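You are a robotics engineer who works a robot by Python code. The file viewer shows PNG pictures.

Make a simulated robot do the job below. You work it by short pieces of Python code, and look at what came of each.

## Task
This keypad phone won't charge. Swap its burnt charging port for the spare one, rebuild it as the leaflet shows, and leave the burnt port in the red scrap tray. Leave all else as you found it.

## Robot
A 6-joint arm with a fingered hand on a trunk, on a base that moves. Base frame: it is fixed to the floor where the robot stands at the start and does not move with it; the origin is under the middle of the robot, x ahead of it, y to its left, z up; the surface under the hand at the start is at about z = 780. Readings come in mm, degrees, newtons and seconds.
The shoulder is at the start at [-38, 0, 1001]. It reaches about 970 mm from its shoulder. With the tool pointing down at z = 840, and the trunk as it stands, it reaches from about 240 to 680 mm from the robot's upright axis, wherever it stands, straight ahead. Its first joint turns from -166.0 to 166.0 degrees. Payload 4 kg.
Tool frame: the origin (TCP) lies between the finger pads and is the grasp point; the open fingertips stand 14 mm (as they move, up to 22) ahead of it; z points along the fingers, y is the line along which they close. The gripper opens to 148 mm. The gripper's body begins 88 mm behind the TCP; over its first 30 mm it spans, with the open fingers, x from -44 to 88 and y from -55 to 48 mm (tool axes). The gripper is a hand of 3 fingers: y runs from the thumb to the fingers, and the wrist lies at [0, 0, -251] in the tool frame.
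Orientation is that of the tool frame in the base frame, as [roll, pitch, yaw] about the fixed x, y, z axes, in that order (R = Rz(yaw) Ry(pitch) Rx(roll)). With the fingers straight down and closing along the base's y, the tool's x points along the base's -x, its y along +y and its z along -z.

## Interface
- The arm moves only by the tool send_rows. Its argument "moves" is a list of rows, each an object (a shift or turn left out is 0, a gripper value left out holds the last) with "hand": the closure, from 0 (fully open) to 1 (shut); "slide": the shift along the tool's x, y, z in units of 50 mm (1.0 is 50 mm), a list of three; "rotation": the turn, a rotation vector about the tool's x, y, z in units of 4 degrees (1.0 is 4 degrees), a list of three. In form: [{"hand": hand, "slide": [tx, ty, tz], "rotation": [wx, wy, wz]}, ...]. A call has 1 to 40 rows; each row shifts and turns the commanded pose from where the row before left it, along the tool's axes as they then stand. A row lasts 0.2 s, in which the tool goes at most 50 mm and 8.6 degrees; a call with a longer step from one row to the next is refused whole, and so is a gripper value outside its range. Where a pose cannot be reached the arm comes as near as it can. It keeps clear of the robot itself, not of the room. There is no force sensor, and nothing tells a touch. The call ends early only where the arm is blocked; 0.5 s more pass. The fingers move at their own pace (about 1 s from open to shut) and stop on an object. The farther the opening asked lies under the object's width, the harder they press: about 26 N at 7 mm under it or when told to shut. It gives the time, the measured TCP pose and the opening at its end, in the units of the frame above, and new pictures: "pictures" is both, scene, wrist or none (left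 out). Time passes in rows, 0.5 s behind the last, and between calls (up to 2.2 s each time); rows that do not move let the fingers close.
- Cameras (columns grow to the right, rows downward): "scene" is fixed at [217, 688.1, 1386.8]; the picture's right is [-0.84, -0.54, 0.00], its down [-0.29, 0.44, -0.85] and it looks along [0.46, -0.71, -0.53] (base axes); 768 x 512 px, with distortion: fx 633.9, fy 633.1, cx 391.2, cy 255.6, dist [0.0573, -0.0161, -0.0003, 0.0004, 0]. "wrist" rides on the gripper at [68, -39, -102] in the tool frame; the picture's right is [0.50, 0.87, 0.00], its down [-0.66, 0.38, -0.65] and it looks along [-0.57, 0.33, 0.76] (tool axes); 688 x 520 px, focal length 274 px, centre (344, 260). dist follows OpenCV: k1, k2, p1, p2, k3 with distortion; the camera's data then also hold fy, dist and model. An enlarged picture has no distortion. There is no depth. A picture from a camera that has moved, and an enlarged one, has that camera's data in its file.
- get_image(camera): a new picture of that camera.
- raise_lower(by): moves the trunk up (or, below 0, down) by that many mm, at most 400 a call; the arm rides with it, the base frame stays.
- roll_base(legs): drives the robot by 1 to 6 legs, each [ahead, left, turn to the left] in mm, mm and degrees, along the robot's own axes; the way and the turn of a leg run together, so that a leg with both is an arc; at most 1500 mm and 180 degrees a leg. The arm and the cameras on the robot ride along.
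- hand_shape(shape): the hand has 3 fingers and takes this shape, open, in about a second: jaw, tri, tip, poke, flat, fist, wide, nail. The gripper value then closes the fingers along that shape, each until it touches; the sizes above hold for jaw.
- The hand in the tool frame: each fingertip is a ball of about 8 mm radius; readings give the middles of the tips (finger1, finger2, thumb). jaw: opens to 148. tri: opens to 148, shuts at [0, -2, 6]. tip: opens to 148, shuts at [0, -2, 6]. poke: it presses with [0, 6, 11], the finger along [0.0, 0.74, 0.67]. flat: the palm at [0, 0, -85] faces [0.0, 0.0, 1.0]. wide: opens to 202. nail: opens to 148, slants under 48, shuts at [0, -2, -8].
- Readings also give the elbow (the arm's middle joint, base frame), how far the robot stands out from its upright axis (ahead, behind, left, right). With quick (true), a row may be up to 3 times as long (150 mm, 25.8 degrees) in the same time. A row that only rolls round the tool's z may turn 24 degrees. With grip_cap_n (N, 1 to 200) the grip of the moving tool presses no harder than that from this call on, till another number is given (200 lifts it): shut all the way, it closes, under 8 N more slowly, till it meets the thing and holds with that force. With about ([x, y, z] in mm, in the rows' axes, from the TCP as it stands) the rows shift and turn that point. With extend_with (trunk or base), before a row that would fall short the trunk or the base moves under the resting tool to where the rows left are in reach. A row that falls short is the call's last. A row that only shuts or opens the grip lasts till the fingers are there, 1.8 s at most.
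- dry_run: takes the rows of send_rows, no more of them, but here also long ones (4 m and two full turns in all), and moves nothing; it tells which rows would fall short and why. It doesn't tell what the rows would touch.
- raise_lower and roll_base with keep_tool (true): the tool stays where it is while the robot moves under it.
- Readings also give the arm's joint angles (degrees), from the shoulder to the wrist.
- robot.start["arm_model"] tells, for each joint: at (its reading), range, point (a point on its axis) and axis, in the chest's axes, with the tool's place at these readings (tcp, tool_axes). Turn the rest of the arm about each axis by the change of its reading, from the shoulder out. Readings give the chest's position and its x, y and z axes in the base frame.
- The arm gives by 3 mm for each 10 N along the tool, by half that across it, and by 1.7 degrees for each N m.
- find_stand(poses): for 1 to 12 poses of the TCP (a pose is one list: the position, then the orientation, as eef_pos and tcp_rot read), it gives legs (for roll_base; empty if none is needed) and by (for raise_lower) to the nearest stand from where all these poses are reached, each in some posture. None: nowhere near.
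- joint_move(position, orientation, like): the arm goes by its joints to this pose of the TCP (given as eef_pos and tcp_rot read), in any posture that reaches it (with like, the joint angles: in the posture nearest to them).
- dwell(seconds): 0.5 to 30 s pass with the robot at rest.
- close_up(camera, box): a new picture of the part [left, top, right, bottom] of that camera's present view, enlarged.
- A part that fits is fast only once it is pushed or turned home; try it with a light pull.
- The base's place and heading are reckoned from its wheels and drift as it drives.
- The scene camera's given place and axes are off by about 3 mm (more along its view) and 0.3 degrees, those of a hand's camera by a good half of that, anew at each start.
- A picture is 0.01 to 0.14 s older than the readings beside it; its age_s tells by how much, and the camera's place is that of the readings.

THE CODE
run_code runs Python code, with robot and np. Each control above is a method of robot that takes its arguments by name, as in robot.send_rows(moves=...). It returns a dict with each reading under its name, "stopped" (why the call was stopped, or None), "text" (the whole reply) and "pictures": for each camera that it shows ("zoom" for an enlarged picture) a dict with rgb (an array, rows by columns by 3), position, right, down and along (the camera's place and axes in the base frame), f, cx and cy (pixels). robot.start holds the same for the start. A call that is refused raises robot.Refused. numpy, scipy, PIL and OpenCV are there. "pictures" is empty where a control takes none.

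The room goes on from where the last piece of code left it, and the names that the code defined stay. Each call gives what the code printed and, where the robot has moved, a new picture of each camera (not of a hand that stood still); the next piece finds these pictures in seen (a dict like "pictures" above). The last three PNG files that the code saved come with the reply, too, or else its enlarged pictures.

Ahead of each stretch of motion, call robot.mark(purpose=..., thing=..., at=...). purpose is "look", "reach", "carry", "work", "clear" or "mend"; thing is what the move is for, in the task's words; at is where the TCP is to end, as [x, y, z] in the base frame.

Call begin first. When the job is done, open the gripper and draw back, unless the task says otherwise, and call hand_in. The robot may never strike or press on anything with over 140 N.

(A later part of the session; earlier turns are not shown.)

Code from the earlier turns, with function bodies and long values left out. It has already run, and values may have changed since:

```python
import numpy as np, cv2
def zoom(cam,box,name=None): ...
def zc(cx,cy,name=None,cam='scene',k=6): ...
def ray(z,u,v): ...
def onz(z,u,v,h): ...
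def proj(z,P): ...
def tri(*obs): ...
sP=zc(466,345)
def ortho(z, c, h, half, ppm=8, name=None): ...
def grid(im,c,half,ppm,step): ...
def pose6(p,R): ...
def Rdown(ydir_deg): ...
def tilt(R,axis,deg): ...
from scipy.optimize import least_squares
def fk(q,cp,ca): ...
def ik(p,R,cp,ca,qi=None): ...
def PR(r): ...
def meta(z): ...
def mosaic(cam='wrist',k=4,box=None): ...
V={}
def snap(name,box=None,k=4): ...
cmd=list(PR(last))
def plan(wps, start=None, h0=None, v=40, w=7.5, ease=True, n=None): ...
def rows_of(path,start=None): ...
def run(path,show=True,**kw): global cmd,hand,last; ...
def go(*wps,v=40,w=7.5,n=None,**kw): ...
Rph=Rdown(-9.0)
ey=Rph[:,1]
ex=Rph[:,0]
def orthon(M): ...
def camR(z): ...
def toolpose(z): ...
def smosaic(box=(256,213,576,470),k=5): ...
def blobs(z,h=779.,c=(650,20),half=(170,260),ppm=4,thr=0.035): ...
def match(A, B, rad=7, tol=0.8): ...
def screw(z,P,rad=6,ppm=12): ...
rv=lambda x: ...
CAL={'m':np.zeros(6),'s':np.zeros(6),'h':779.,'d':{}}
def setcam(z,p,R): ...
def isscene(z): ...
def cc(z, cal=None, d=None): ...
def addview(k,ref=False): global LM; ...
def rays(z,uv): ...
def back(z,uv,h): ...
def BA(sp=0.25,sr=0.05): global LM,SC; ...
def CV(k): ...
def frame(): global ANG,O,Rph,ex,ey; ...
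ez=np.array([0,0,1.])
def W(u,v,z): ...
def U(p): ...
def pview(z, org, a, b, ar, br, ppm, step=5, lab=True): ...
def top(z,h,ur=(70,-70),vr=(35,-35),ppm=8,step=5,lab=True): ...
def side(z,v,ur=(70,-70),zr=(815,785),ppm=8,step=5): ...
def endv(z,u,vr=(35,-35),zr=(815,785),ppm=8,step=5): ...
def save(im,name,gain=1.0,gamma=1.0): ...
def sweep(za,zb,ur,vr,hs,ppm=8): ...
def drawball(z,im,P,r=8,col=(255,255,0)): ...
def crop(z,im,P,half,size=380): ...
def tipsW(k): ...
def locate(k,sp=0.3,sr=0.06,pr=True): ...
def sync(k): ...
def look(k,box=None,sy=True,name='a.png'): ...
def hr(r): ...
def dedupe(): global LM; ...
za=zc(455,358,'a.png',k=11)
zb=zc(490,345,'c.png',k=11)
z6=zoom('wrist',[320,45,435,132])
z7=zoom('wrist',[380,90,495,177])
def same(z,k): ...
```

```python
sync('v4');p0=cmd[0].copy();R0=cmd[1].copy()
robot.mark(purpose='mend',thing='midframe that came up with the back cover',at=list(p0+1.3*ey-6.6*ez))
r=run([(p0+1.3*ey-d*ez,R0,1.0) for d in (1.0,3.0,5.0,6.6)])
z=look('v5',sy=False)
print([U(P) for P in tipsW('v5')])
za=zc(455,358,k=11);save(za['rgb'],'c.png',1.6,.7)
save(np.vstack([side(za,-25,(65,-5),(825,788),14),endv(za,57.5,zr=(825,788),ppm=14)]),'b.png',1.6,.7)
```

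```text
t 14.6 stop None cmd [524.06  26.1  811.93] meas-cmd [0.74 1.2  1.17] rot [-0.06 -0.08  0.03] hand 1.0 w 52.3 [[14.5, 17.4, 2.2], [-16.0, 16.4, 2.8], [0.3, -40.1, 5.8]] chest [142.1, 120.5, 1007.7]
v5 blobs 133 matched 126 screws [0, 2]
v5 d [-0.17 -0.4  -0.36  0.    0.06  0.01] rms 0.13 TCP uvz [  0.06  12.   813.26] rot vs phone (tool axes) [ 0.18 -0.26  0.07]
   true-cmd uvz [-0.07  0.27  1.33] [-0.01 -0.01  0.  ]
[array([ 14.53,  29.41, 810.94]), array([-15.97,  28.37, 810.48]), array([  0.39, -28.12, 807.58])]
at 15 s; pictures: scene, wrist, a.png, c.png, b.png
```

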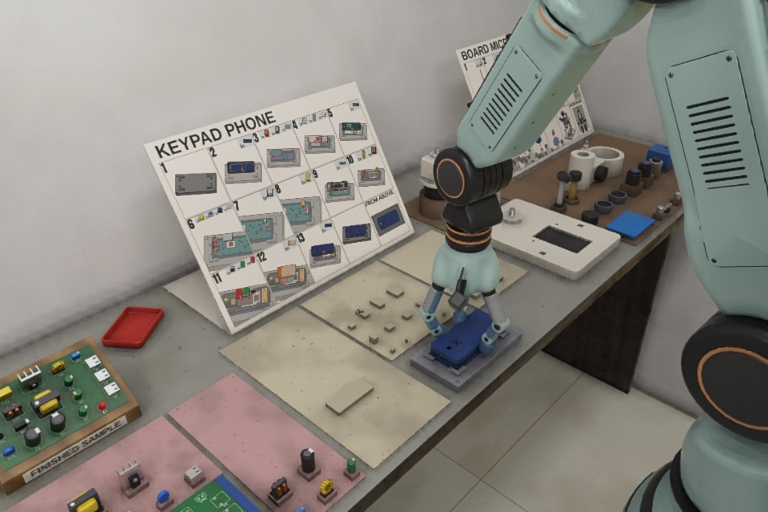

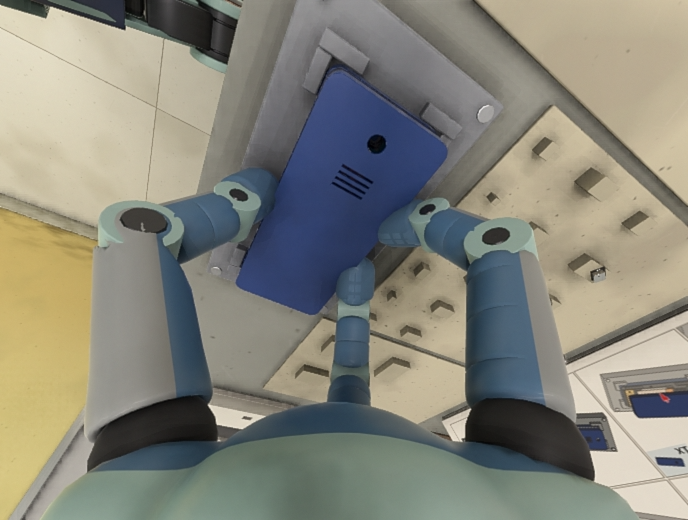

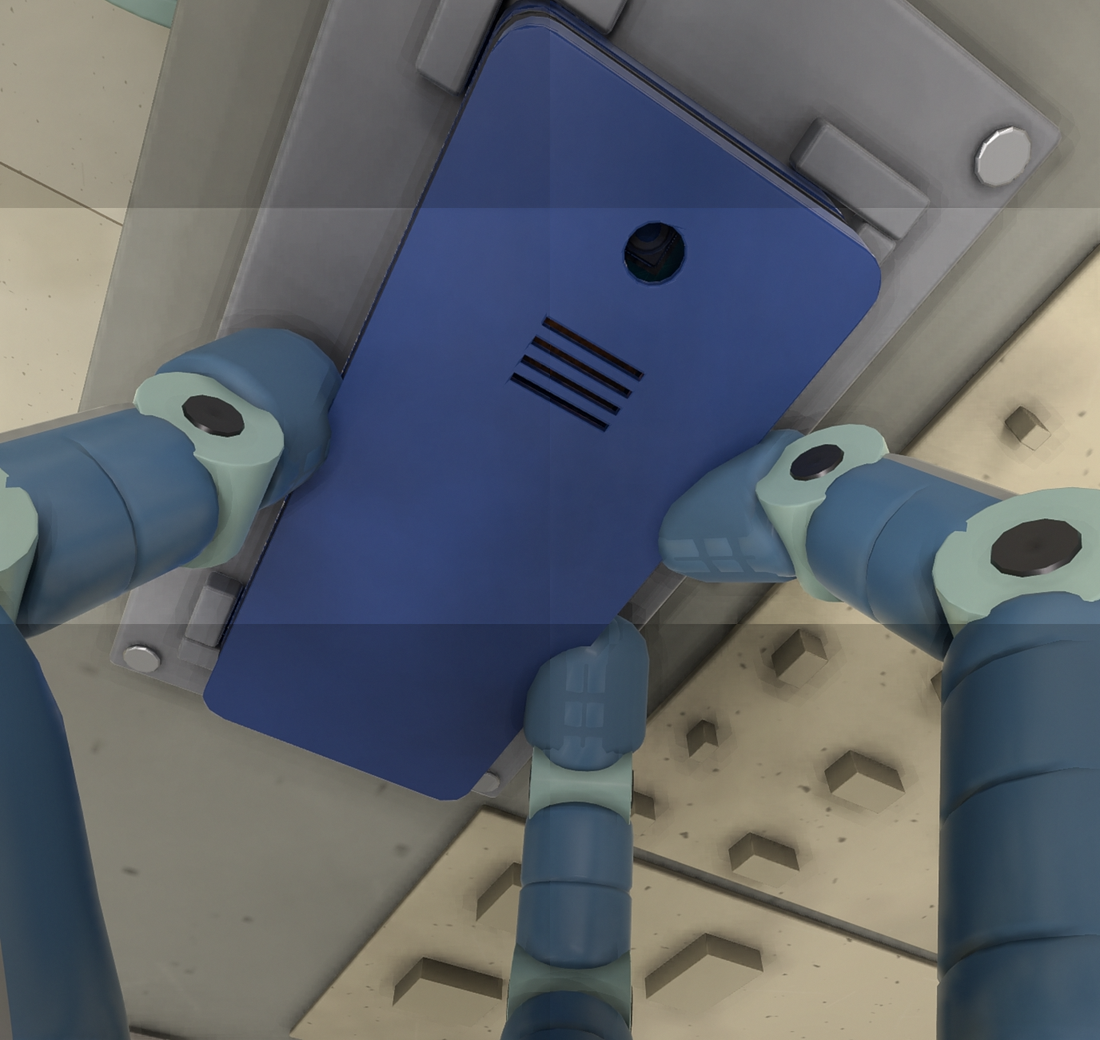

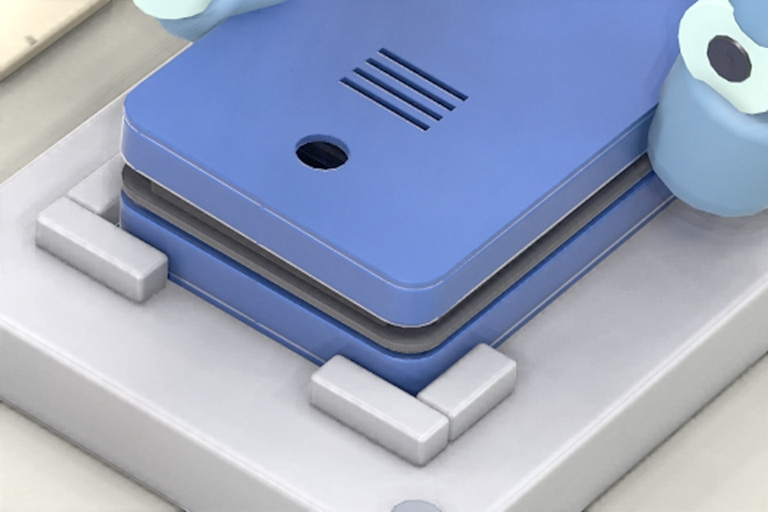

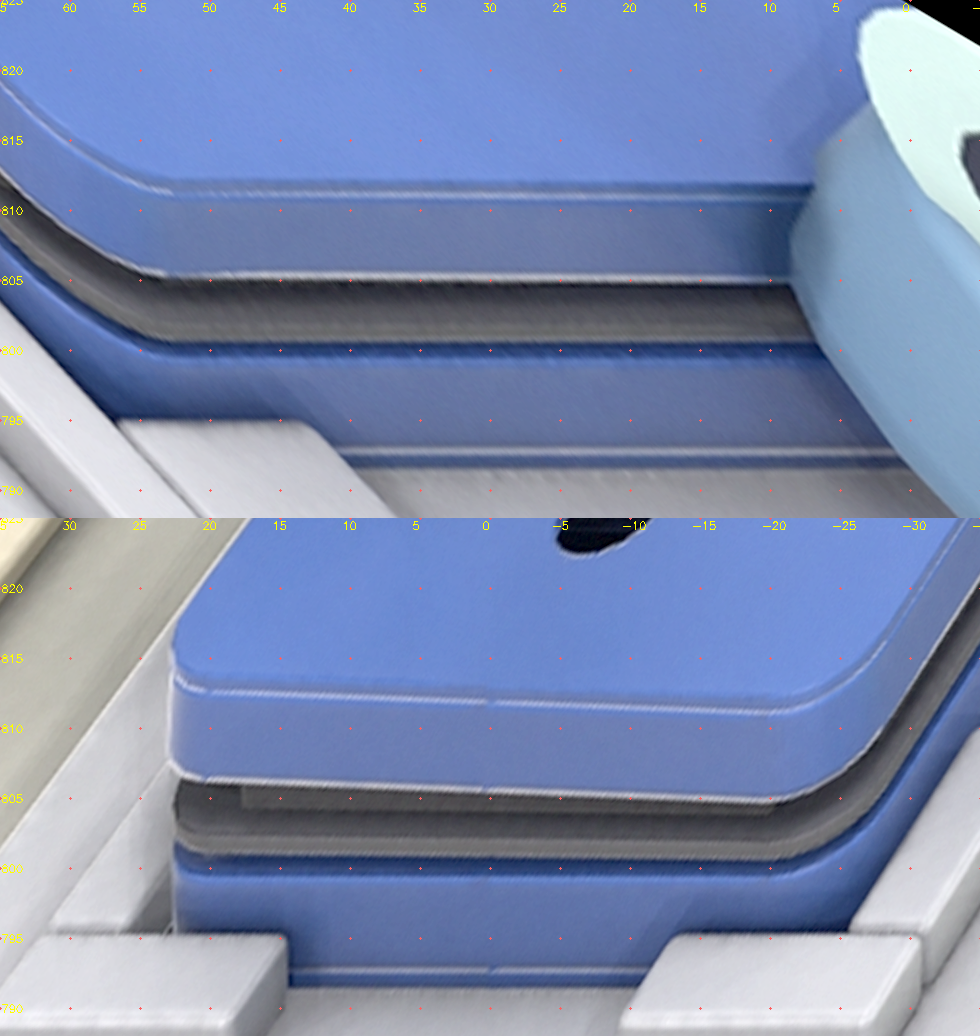

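```python
sync('v5');p0=cmd[0].copy();R0=cmd[1].copy()
r=run([(p0-0.15*ey-d*ez,R0,1.0) for d in (1.2,2.2)])
r=run([(cmd[0],R0,1.0)]*2,grip_cap_n=4)
z=look('v6',sy=False)
print([U(P) for P in tipsW('v6')])
za=zc(455,358,k=11)
save(np.vstack([side(za,-25,(65,-5),(825,788),14),endv(za,57.5,zr=(825,788),ppm=14)]),'b.png',1.6,.7)
```

```text
t 15.2 stop None cmd [524.16  26.01 811.06] meas-cmd [0.84 1.19 1.64] rot [-0.07 -0.17  0.04] hand 1.0 w 52.8 [[14.5, 17.4, 2.2], [-16.4, 17.2, 1.8], [0.3, -40.1, 5.8]] chest [141.8, 120.6, 1007.7]
t 16.1 stop None cmd [524.16  26.01 811.06] meas-cmd [0.94 1.19 1.64] rot [-0.07 -0.17  0.04] hand 1.0 w 55.0 [[15.7, 17.1, 2.0], [-16.4, 16.9, 2.6], [0.7, -41.1, 6.0]] chest [141.8, 120.6, 1007.6]
v6 blobs 132 matched 126 screws [0, 2]
v6 d [ 1.19 -1.15  0.39  0.02 -0.01  0.16] rms 0.17 TCP uvz [  0.09  12.25 812.83] rot vs phone (tool axes) [ 0.01 -0.28  0.07]
   true-cmd uvz [0.02 0.4  1.76] [-0.17 -0.01  0.  ]
[array([ 15.76,  29.37, 810.75]), array([-16.35,  29.13, 810.3 ]), array([  0.81, -28.85, 806.83])]
at 16 s; pictures: scene, wrist, a.png, b.png
```

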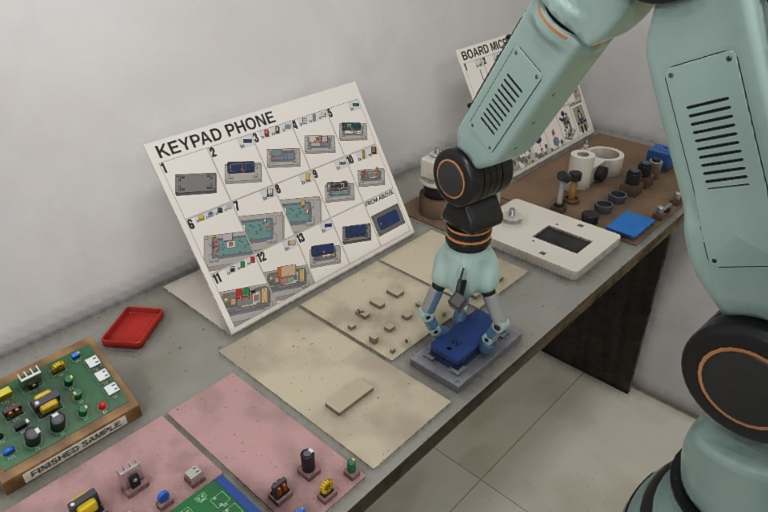

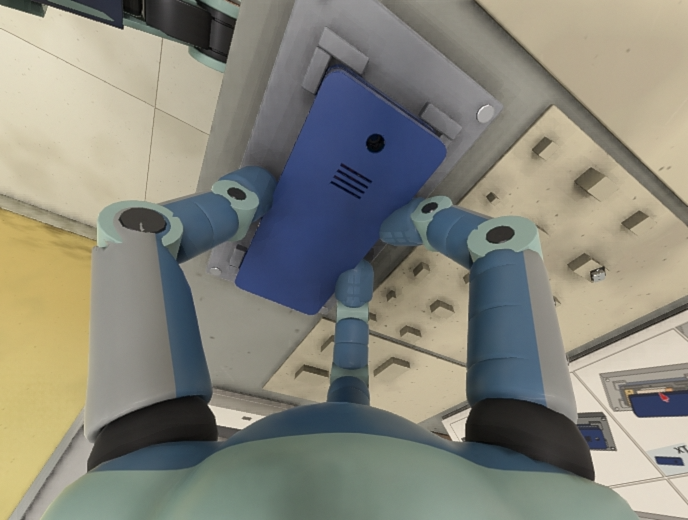

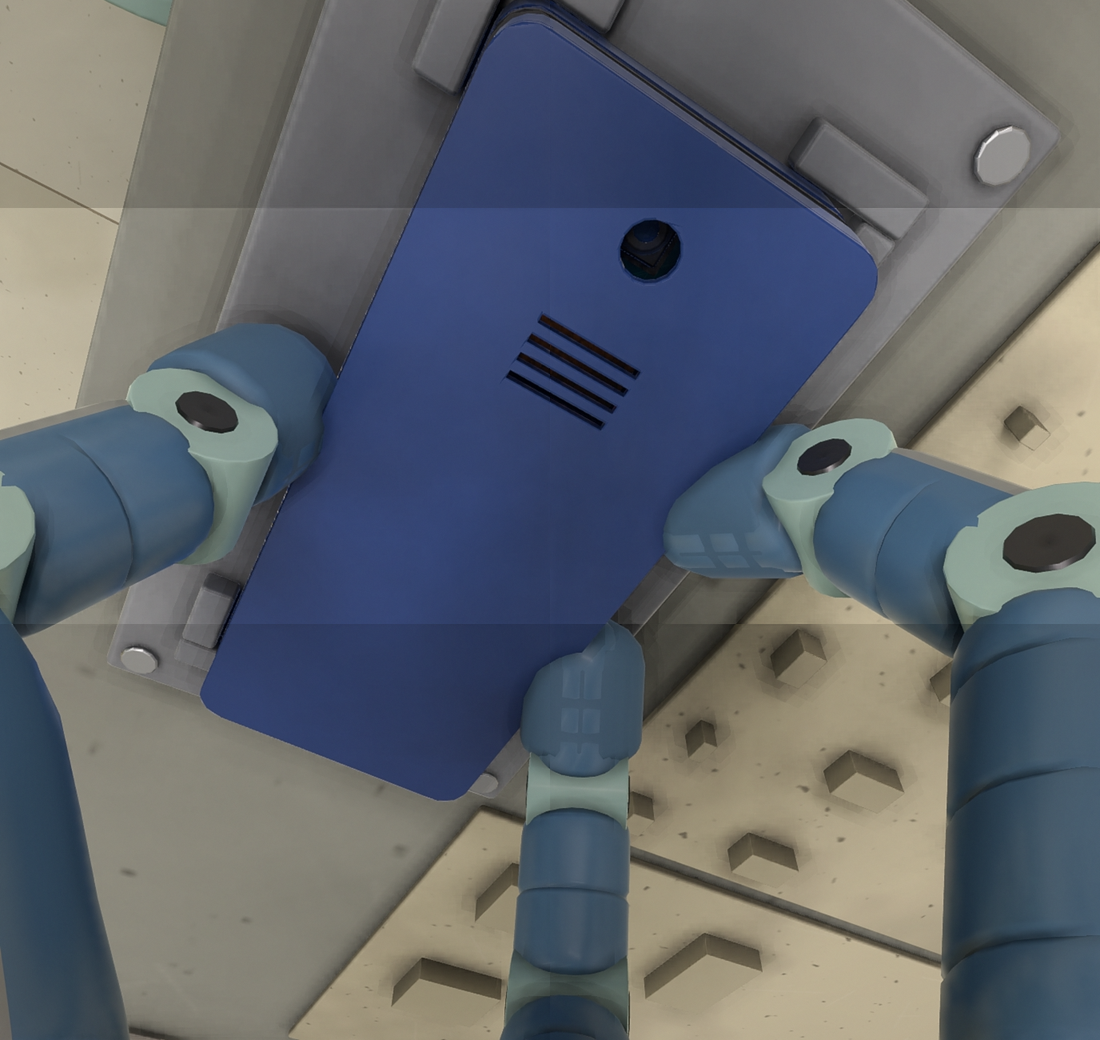

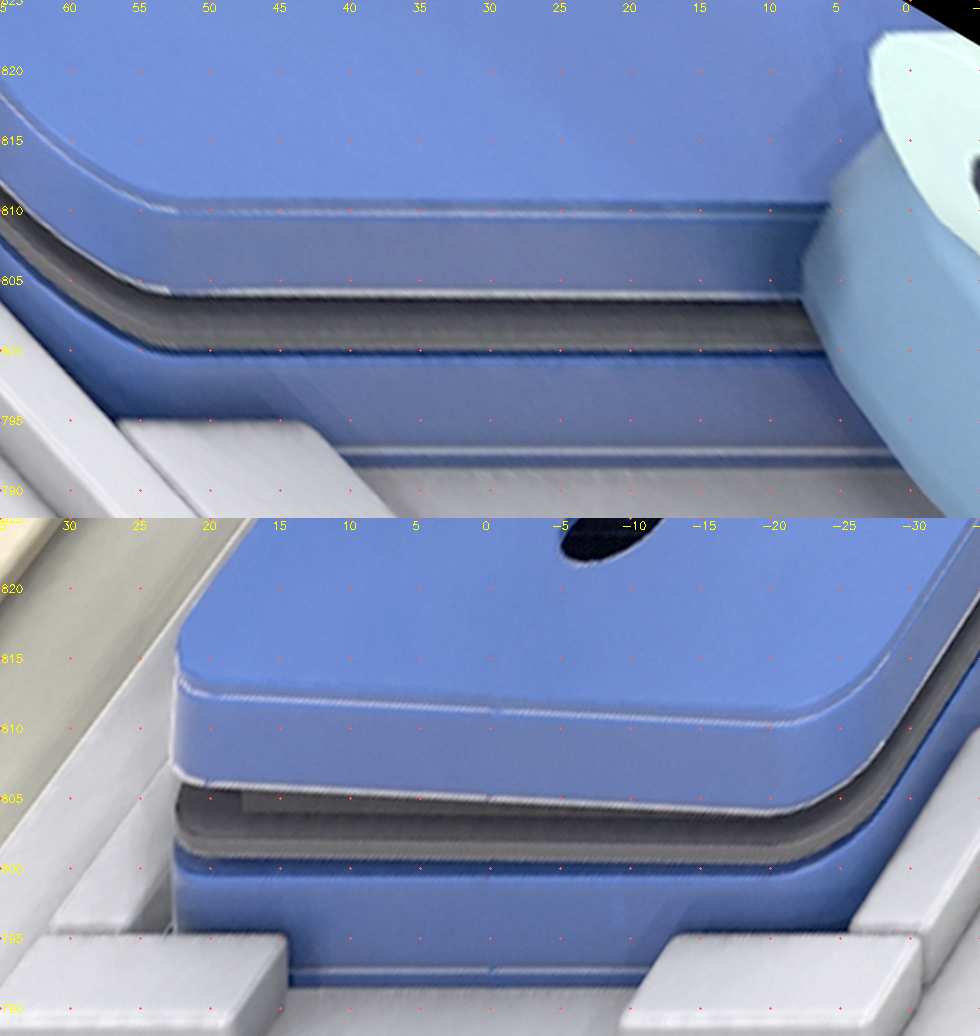

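```python
sync('v6');p0=cmd[0].copy();R0=cmd[1].copy()
robot.mark(purpose='work',thing='back cover',at=list(p0+8*ez))
r=run([(p0+d*ez,R0,1.0) for d in (2,4,6,8)])
z=look('v7',sy=False)
print([U(P) for P in tipsW('v7')])
za=zc(455,352,k=11);save(za['rgb'],'c.png',1.6,.7)
save(np.vstack([side(za,-25,(65,-5),(825,788),14),endv(za,57.5,zr=(825,788),ppm=14)]),'b.png',1.6,.7)
```

```text
t 17.3 stop None cmd [524.55  25.96 820.83] meas-cmd [-0.95 -0.06 -1.73] rot [-0.01  0.09  0.03] hand 1.0 w 55.5 [[21.3, 17.7, 3.6], [-22.3, 17.9, 4.2], [0.7, -41.1, 6.0]] chest [142.2, 120.5, 1007.6]
v7 blobs 140 matched 133 screws [0, 2]
v7 d [ 1.05 -0.63 -0.73 -0.02 -0.02  0.03] rms 0.16 TCP uvz [  0.23  11.83 817.93] rot vs phone (tool axes) [ 0.17 -0.26  0.07]
   true-cmd uvz [ 0.14 -0.42 -2.9 ] [0.16 0.02 0.  ]
[array([ 21.49,  29.55, 814.18]), array([-22.11,  29.69, 813.77]), array([  0.95, -29.28, 812.05])]
at 18 s; pictures: scene, wrist, a.png, c.png, b.png
```

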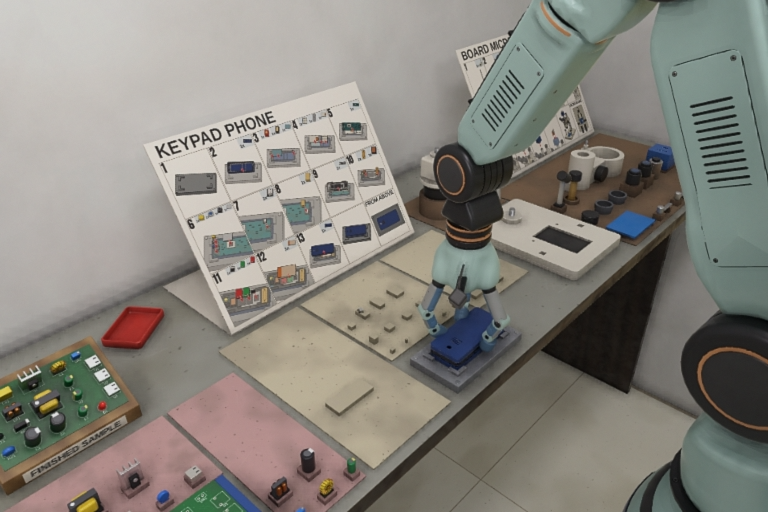

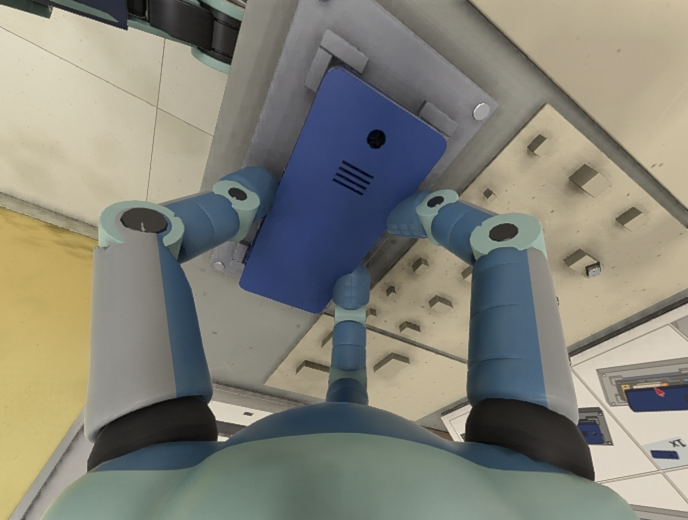

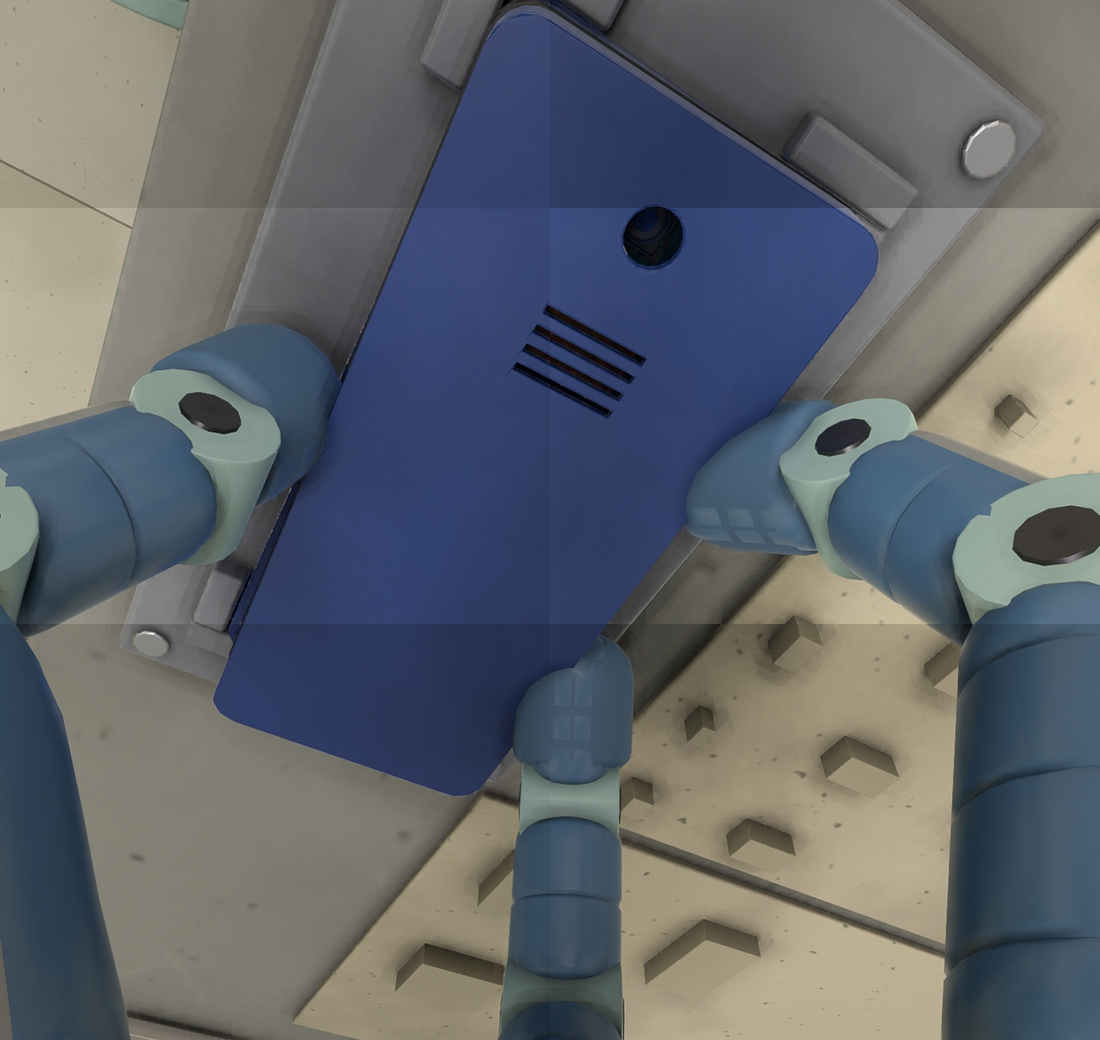

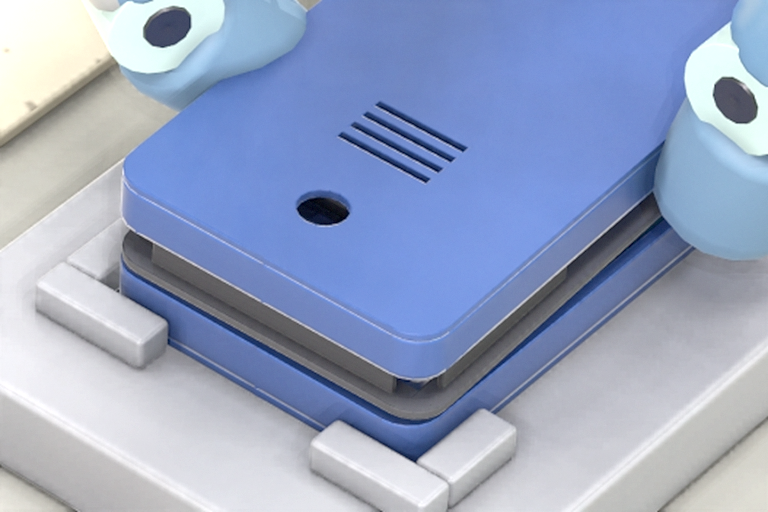

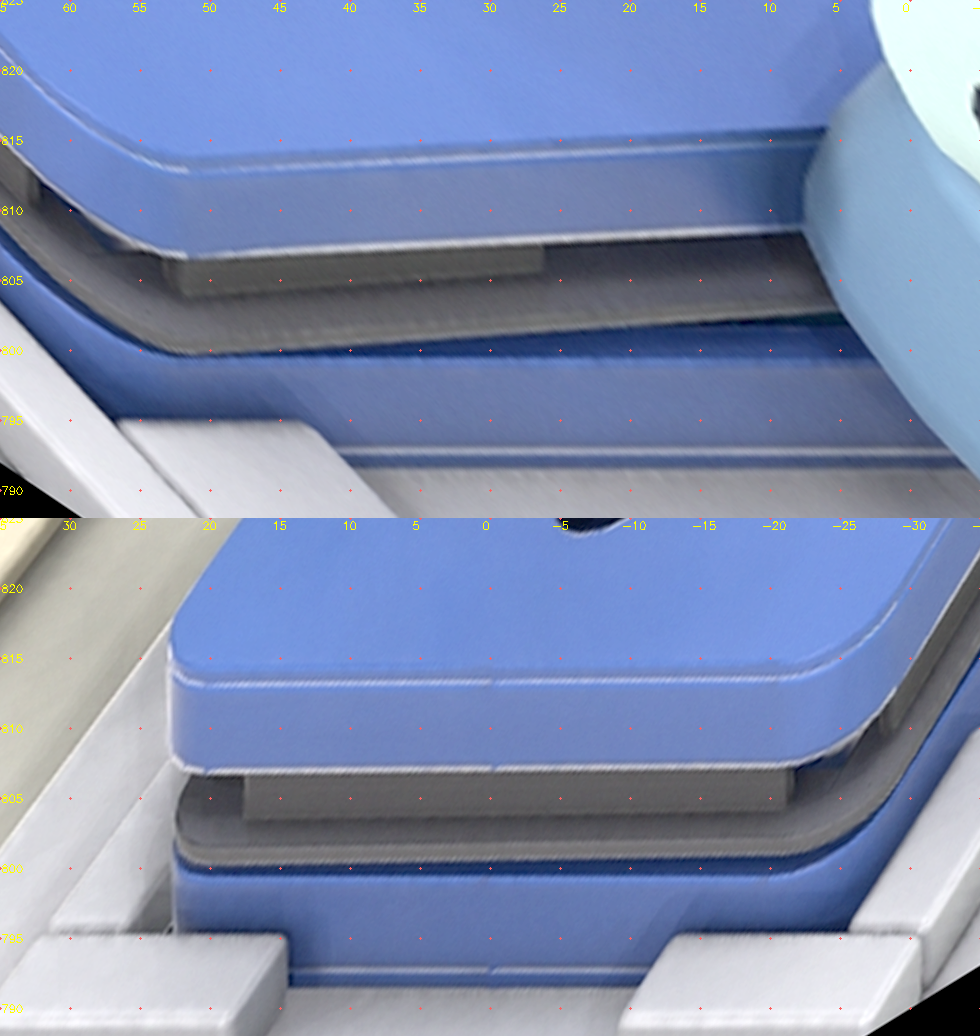

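```python
sync('v7');p0=cmd[0].copy();R0=cmd[1].copy()
robot.mark(purpose='mend',thing='midframe that came up with the back cover',at=list(p0-3.5*ez))
pl=p0-3.8*ez+0.2*ey
r=run([(p0-1.5*ez,R0,1.0),(p0-3*ez,R0,1.0),(pl,R0,1.0),(pl,R0,1.0),(pl,R0,hr(48)),(pl,R0,hr(48))])
z=look('v8',sy=False)
print([U(P) for P in tipsW('v8')])
za=zc(455,352,k=11);save(za['rgb'],'c.png',1.6,.7)
save(np.vstack([side(za,-25,(65,-5),(825,788),14),endv(za,57.5,zr=(825,788),ppm=14)]),'b.png',1.6,.7)
```

```text
t 19.6 stop None cmd [524.36  26.14 814.13] meas-cmd [0.74 0.36 1.87] rot [-0.04  0.03  0.04] hand 0.456 w 80.3 [[41.4, 24.3, 6.5], [-41.2, 23.4, 6.0], [-0.2, -48.9, 5.0]] chest [142.2, 120.5, 1007.6]
v8 blobs 134 matched 130 screws [0, 2]
v8 d [ 0.23 -0.67 -0.9   0.02 -0.04 -0.01] rms 0.17 TCP uvz [  0.14  11.83 814.5 ] rot vs phone (tool axes) [ 0.19 -0.26  0.07]
   true-cmd uvz [-0.09 -0.21  0.37] [ 0.01 -0.   -0.  ]
[array([ 41.48,  36.16, 807.73]), array([-41.11,  35.16, 808.61]), array([ -0.02, -37.09, 809.66])]
at 20 s; pictures: scene, wrist, a.png, c.png, b.png
```

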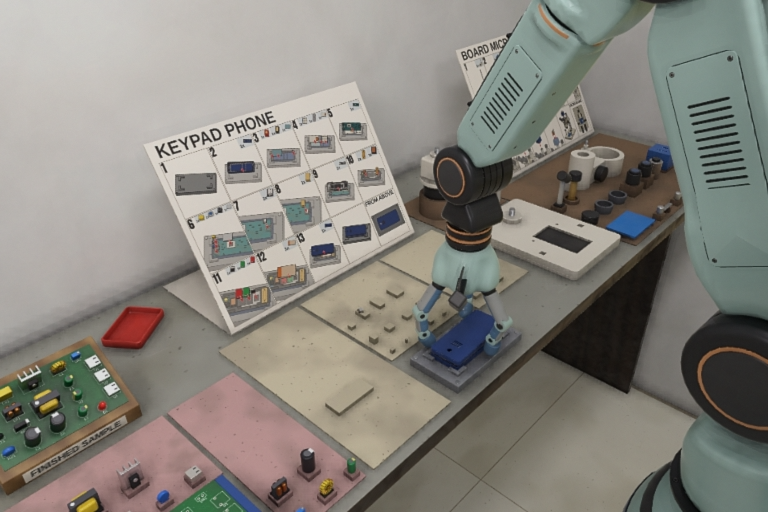

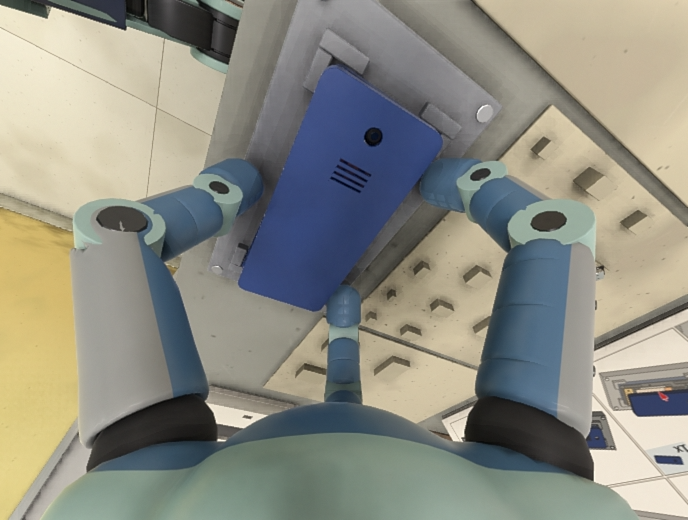

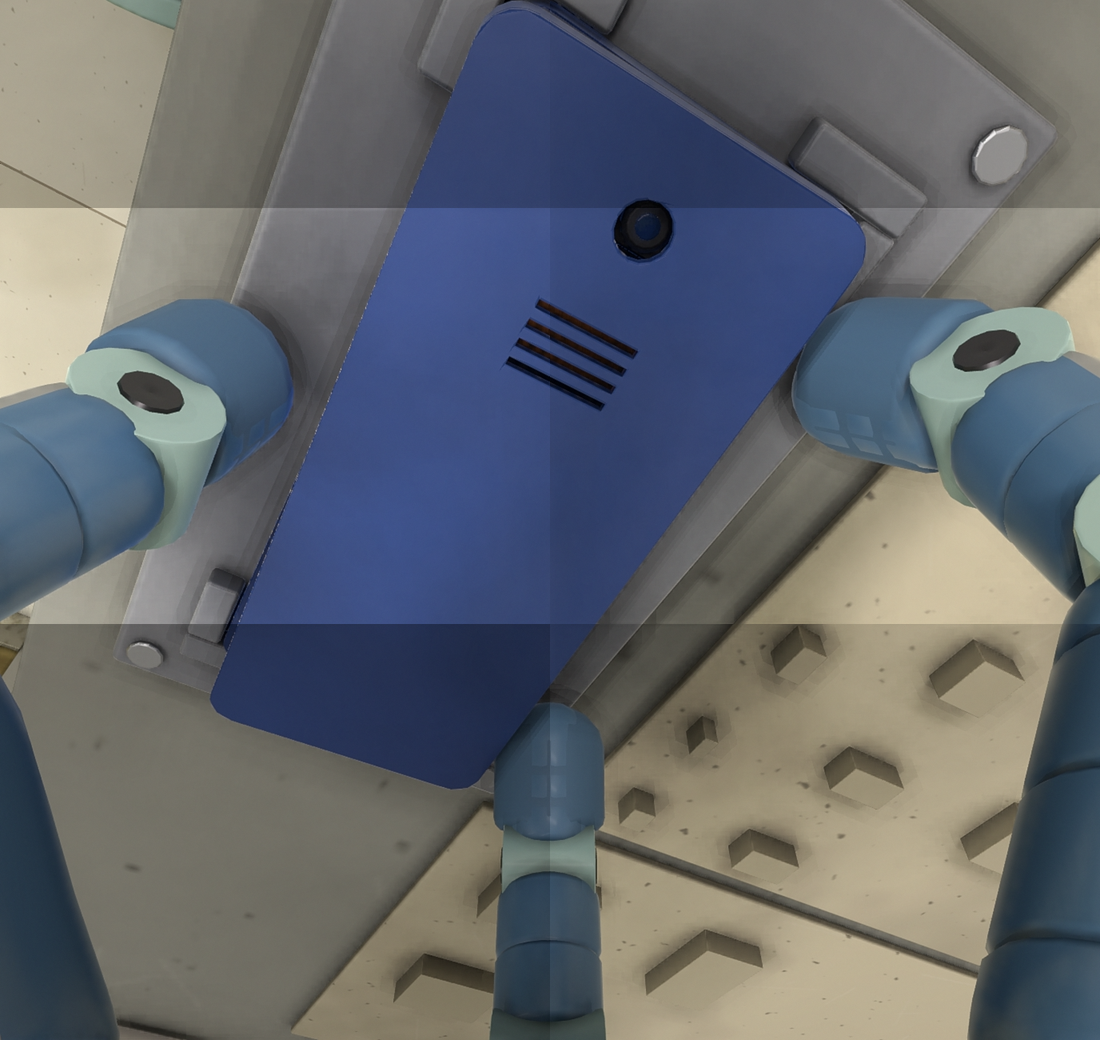

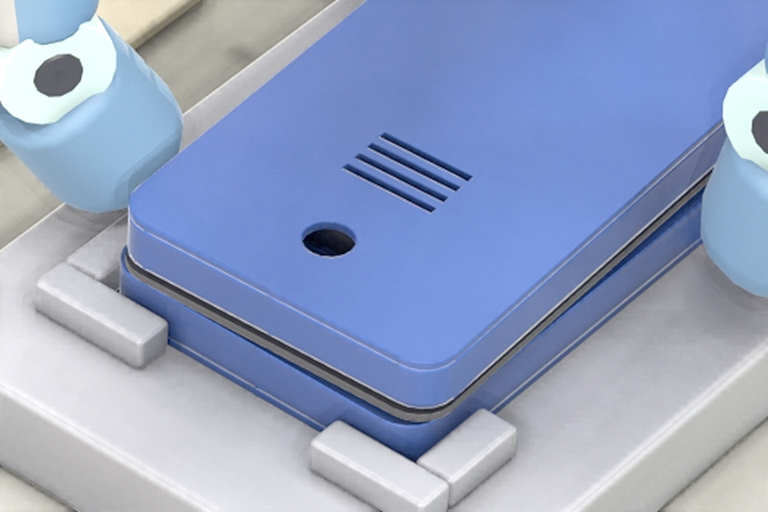

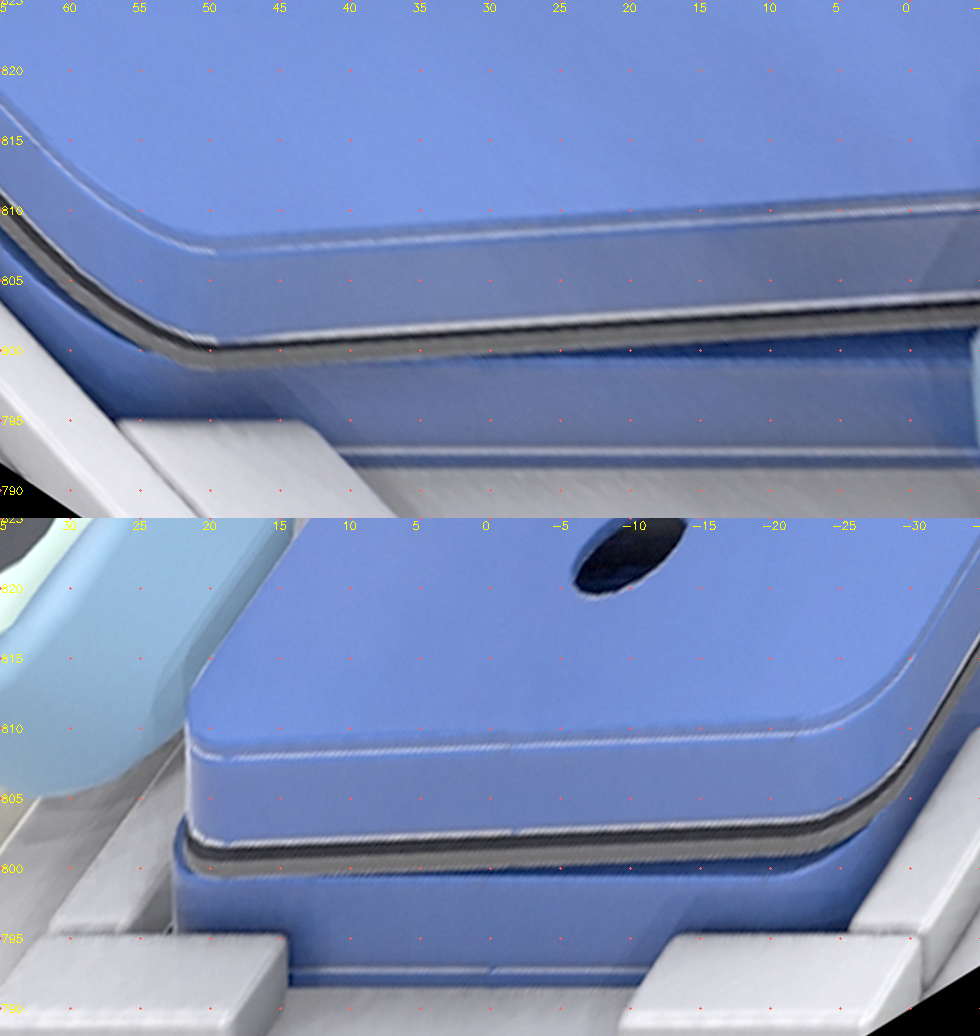

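```python
Bph=np.stack([ex,ey,ez],1)   # columns u,v,z (left-handed: only used for coordinates)
def rrect(a,b,r,z,step=2.0):
    pts=[];tan=[]
    for u in np.arange(-a+r+1,a-r,step):
        for s in (1,-1): pts.append([u,s*b,z]);tan.append([1,0,0])
    for v in np.arange(-b+r+1,b-r,step/2):
        for s in (1,-1): pts.append([s*a,v,z]);tan.append([0,1,0])
    return np.array(pts,float),np.array(tan,float)
def seg(p,q,step=0.7,trim=0.3):
    p=np.array(p,float);q=np.array(q,float);L=np.linalg.norm(q-p);t=(q-p)/L;s=np.arange(trim,L-trim+1e-6,step)
    return p+s[:,None]*t,np.tile(t,(len(s),1))
def circ(c,r,n=24):
    t=np.arange(n)*2*np.pi/n;return np.array(c)+r*np.c_[np.cos(t),np.sin(t),0*t],np.c_[-np.sin(t),np.cos(t),0*t]
def cat(*L): return np.vstack([l[0] for l in L]),np.vstack([l[1] for l in L])
# pose x=(u,v,z, turn about u, about v, about up), degrees
def PRof(x): return W(*x[:3]),rv(x[3]*ex+x[4]*ey+x[5]*ez)
def place(x,P):
    p,R=PRof(x);return p+(np.atleast_2d(P)@Bph.T)@R.T
def samp(im,uv): return cv2.remap(im,uv[...,0].astype(np.float32),uv[...,1].astype(np.float32),cv2.INTER_LINEAR)
def fitedges(model,cams,x0,rads=(2.0,1.0,0.5,0.3),prior=(5,5,5,5,5,5),thr=2.0,models=None):
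    x=np.array(x0,float);ims=[cv2.GaussianBlur(z['rgb'].astype(np.float32),(0,0),0.9) for z in cams]
    for rad in rads:
        T=[]
        for ci,(z,im) in enumerate(zip(cams,ims)):
            P,t=models[ci] if models else model
            Pw=place(x,P);uv=proj(z,Pw);d=proj(z,place(x,P+0.1*t))-uv;d/=np.linalg.norm(d,axis=1)[:,None];n=np.c_[-d[:,1],d[:,0]]
            sc=z['f']/((Pw-z['position'])@z['along']);s=np.linspace(-1,1,41)
            g=uv[:,None]+(s[None]*rad*sc[:,None])[...,None]*n[:,None]
            G=np.linalg.norm(samp(im,g+0.7*n[:,None])-samp(im,g-0.7*n[:,None]),axis=2)*(1-0.4*s**2)
            j=G.argmax(1);ok=(G.max(1)>thr)&(j>0)&(j<40)&(uv[:,0]>3)&(uv[:,1]>3)&(uv[:,0]<im.shape[1]-3)&(uv[:,1]<im.shape[0]-3)
            T.append((z,P[ok],g[np.arange(len(j)),j][ok],n[ok],sc[ok]))
        def f(x): return np.concatenate([((proj(z,place(x,P))-q)*n).sum(1)/sc/0.1 for z,P,q,n,sc in T]+[(x-x0)/np.array(prior)])
        s=least_squares(f,x,loss='cauchy',f_scale=max(rad*3,1));x=s.x
    print('fit',x,'inliers',int((abs(s.fun)<1.5).sum()),'/',len(s.fun));return x
def overlay(z,x,model,half,size=560,c=(0,0,0),gain=1.5):
    p=place(x,c)[0];u,v=proj(z,p)[0];s=half*z['f']/((p-z['position'])@z['along']);k=size/(2*s)
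    im=crop(z,z['rgb'],p,half,size);im=np.clip(255*(im/255.*gain)**.75,0,255).astype(np.uint8)
    if model is not None:
        for q in (proj(z,place(x,model[0]))-[u,v])*k+size/2: cv2.circle(im,(int(q[0]*8),int(q[1]*8)),6,(255,255,0),-1,cv2.LINE_AA,3)
    return im
Mcov=cat(rrect(57.5,25,5.5,0),circ((45,0,0),3.35))
sP2=cc(sP)
xc0=fitedges(Mcov,[CV('v3'),CV('v2'),sP2],[0,0,808.6,0,0,0],rads=(.6,.4,.3))
zs=cc(zc(466,342,k=6))
for sg in (1,-1):
    xc=fitedges(Mcov,[CV('v8'),zs],[0.3,0,812,0,3*sg,-1.0],rads=(3,2,1.2,.7,.4,.3))
    if sg==1: xa=xc
save(np.vstack([np.hstack([overlay(z,x,Mcov,60) for z in (CV('v8'),zs)]) for x in (xa,xc)]),'a.png')
```

```text
fit [  0.12   0.07 808.54  -0.15  -0.09  -0.02] inliers 570 / 616
fit [  0.76  -0.14 811.47   0.61  -0.93   1.69] inliers 381 / 392
fit [  1.37  -0.21 811.65   0.69  -1.24   1.6 ] inliers 356 / 384
at 20 s; pictures: a.png
```

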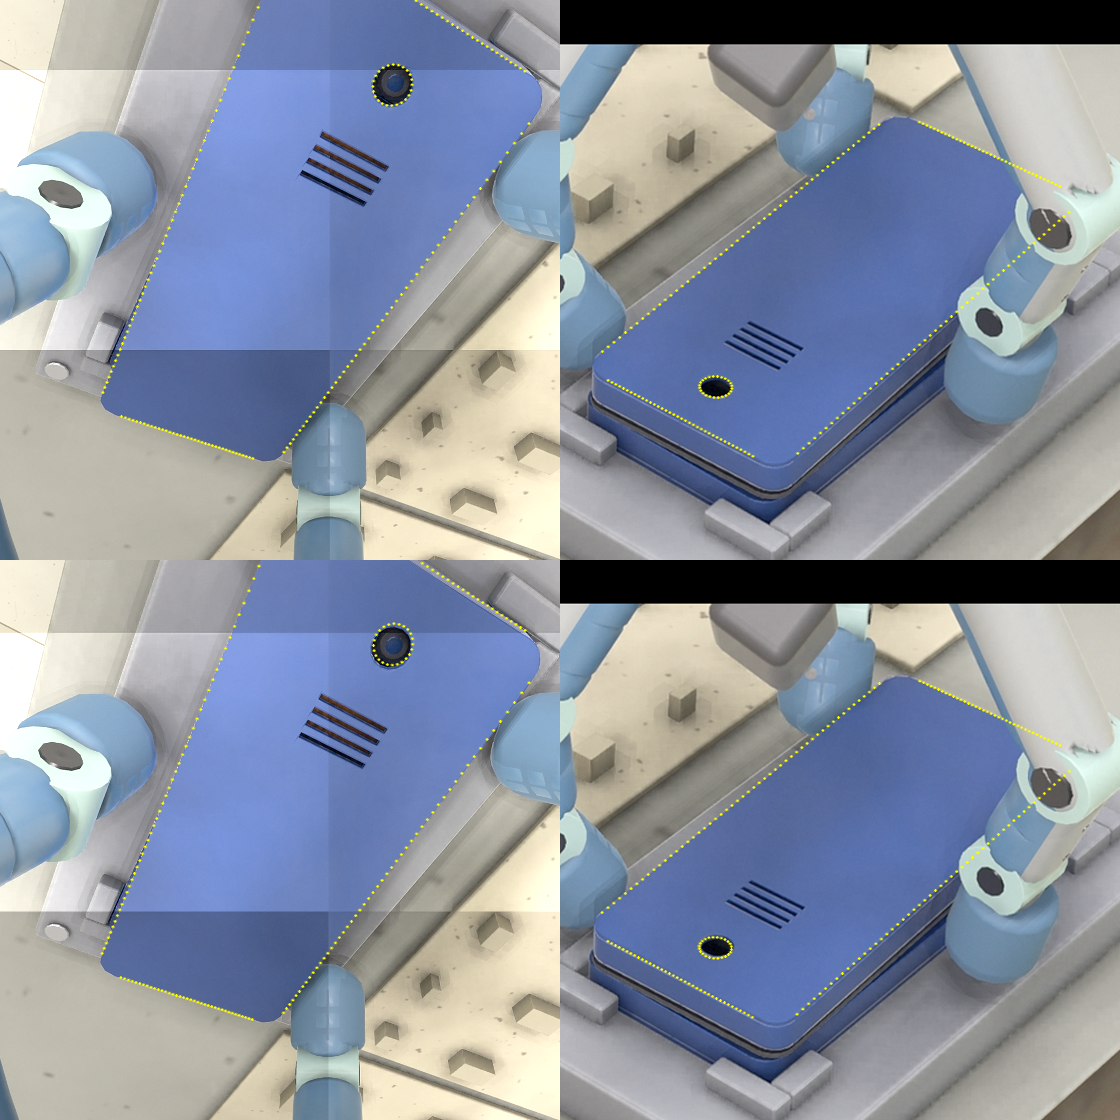

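```python
xc=xa;sync('v8')
pc,Rc=PRof(xc);Rg=Rc@Rph;pg=place(xc,[0,11,5.0])[0]
robot.mark(purpose='reach',thing='back cover',at=list(pg))
r=run([(pg+0.4*ez,Rg,hr(48)),(pg+0.4*ez,Rg,1.0),(pg+0.4*ez,Rg,1.0)],grip_cap_n=3)
z=look('v9',sy=False)
print([U(P) for P in tipsW('v9')])
zs=cc(zc(466,342,k=6))
xc=fitedges(Mcov,[CV('v9'),zs],xc,rads=(2,1.2,.7,.4,.3))
za=zc(470,345,k=8);save(za['rgb'],'c.png',1.6,.7)
```

```text
t 21.1 stop None cmd [523.41  27.25 816.75] meas-cmd [ 0.29 -0.25 -0.15] rot [ 0.31 -0.07 -0.23] hand 1.0 w 65.4 [[32.7, 20.0, 6.1], [-32.2, 20.1, 5.9], [0.0, -41.8, 6.3]] chest [142.2, 120.5, 1007.6]
v9 blobs 138 matched 130 screws [0, 2]
v9 d [-0.41  0.01 -0.99 -0.01  0.02  0.04] rms 0.14 TCP uvz [  0.9   11.27 816.54] rot vs phone (tool axes) [ 0.54 -0.6  -1.41]
   true-cmd uvz [-0.26  0.36 -0.21] [-0.07  0.33  0.28]
[array([ 34.02,  30.4 , 809.91]), array([-30.86,  32.1 , 810.78]), array([ -0.19, -30.58, 810.64])]
fit [  1.3    0.59 811.89   0.36  -1.2    1.24] inliers 319 / 367
at 21 s; pictures: scene, wrist, a.png, c.png
```

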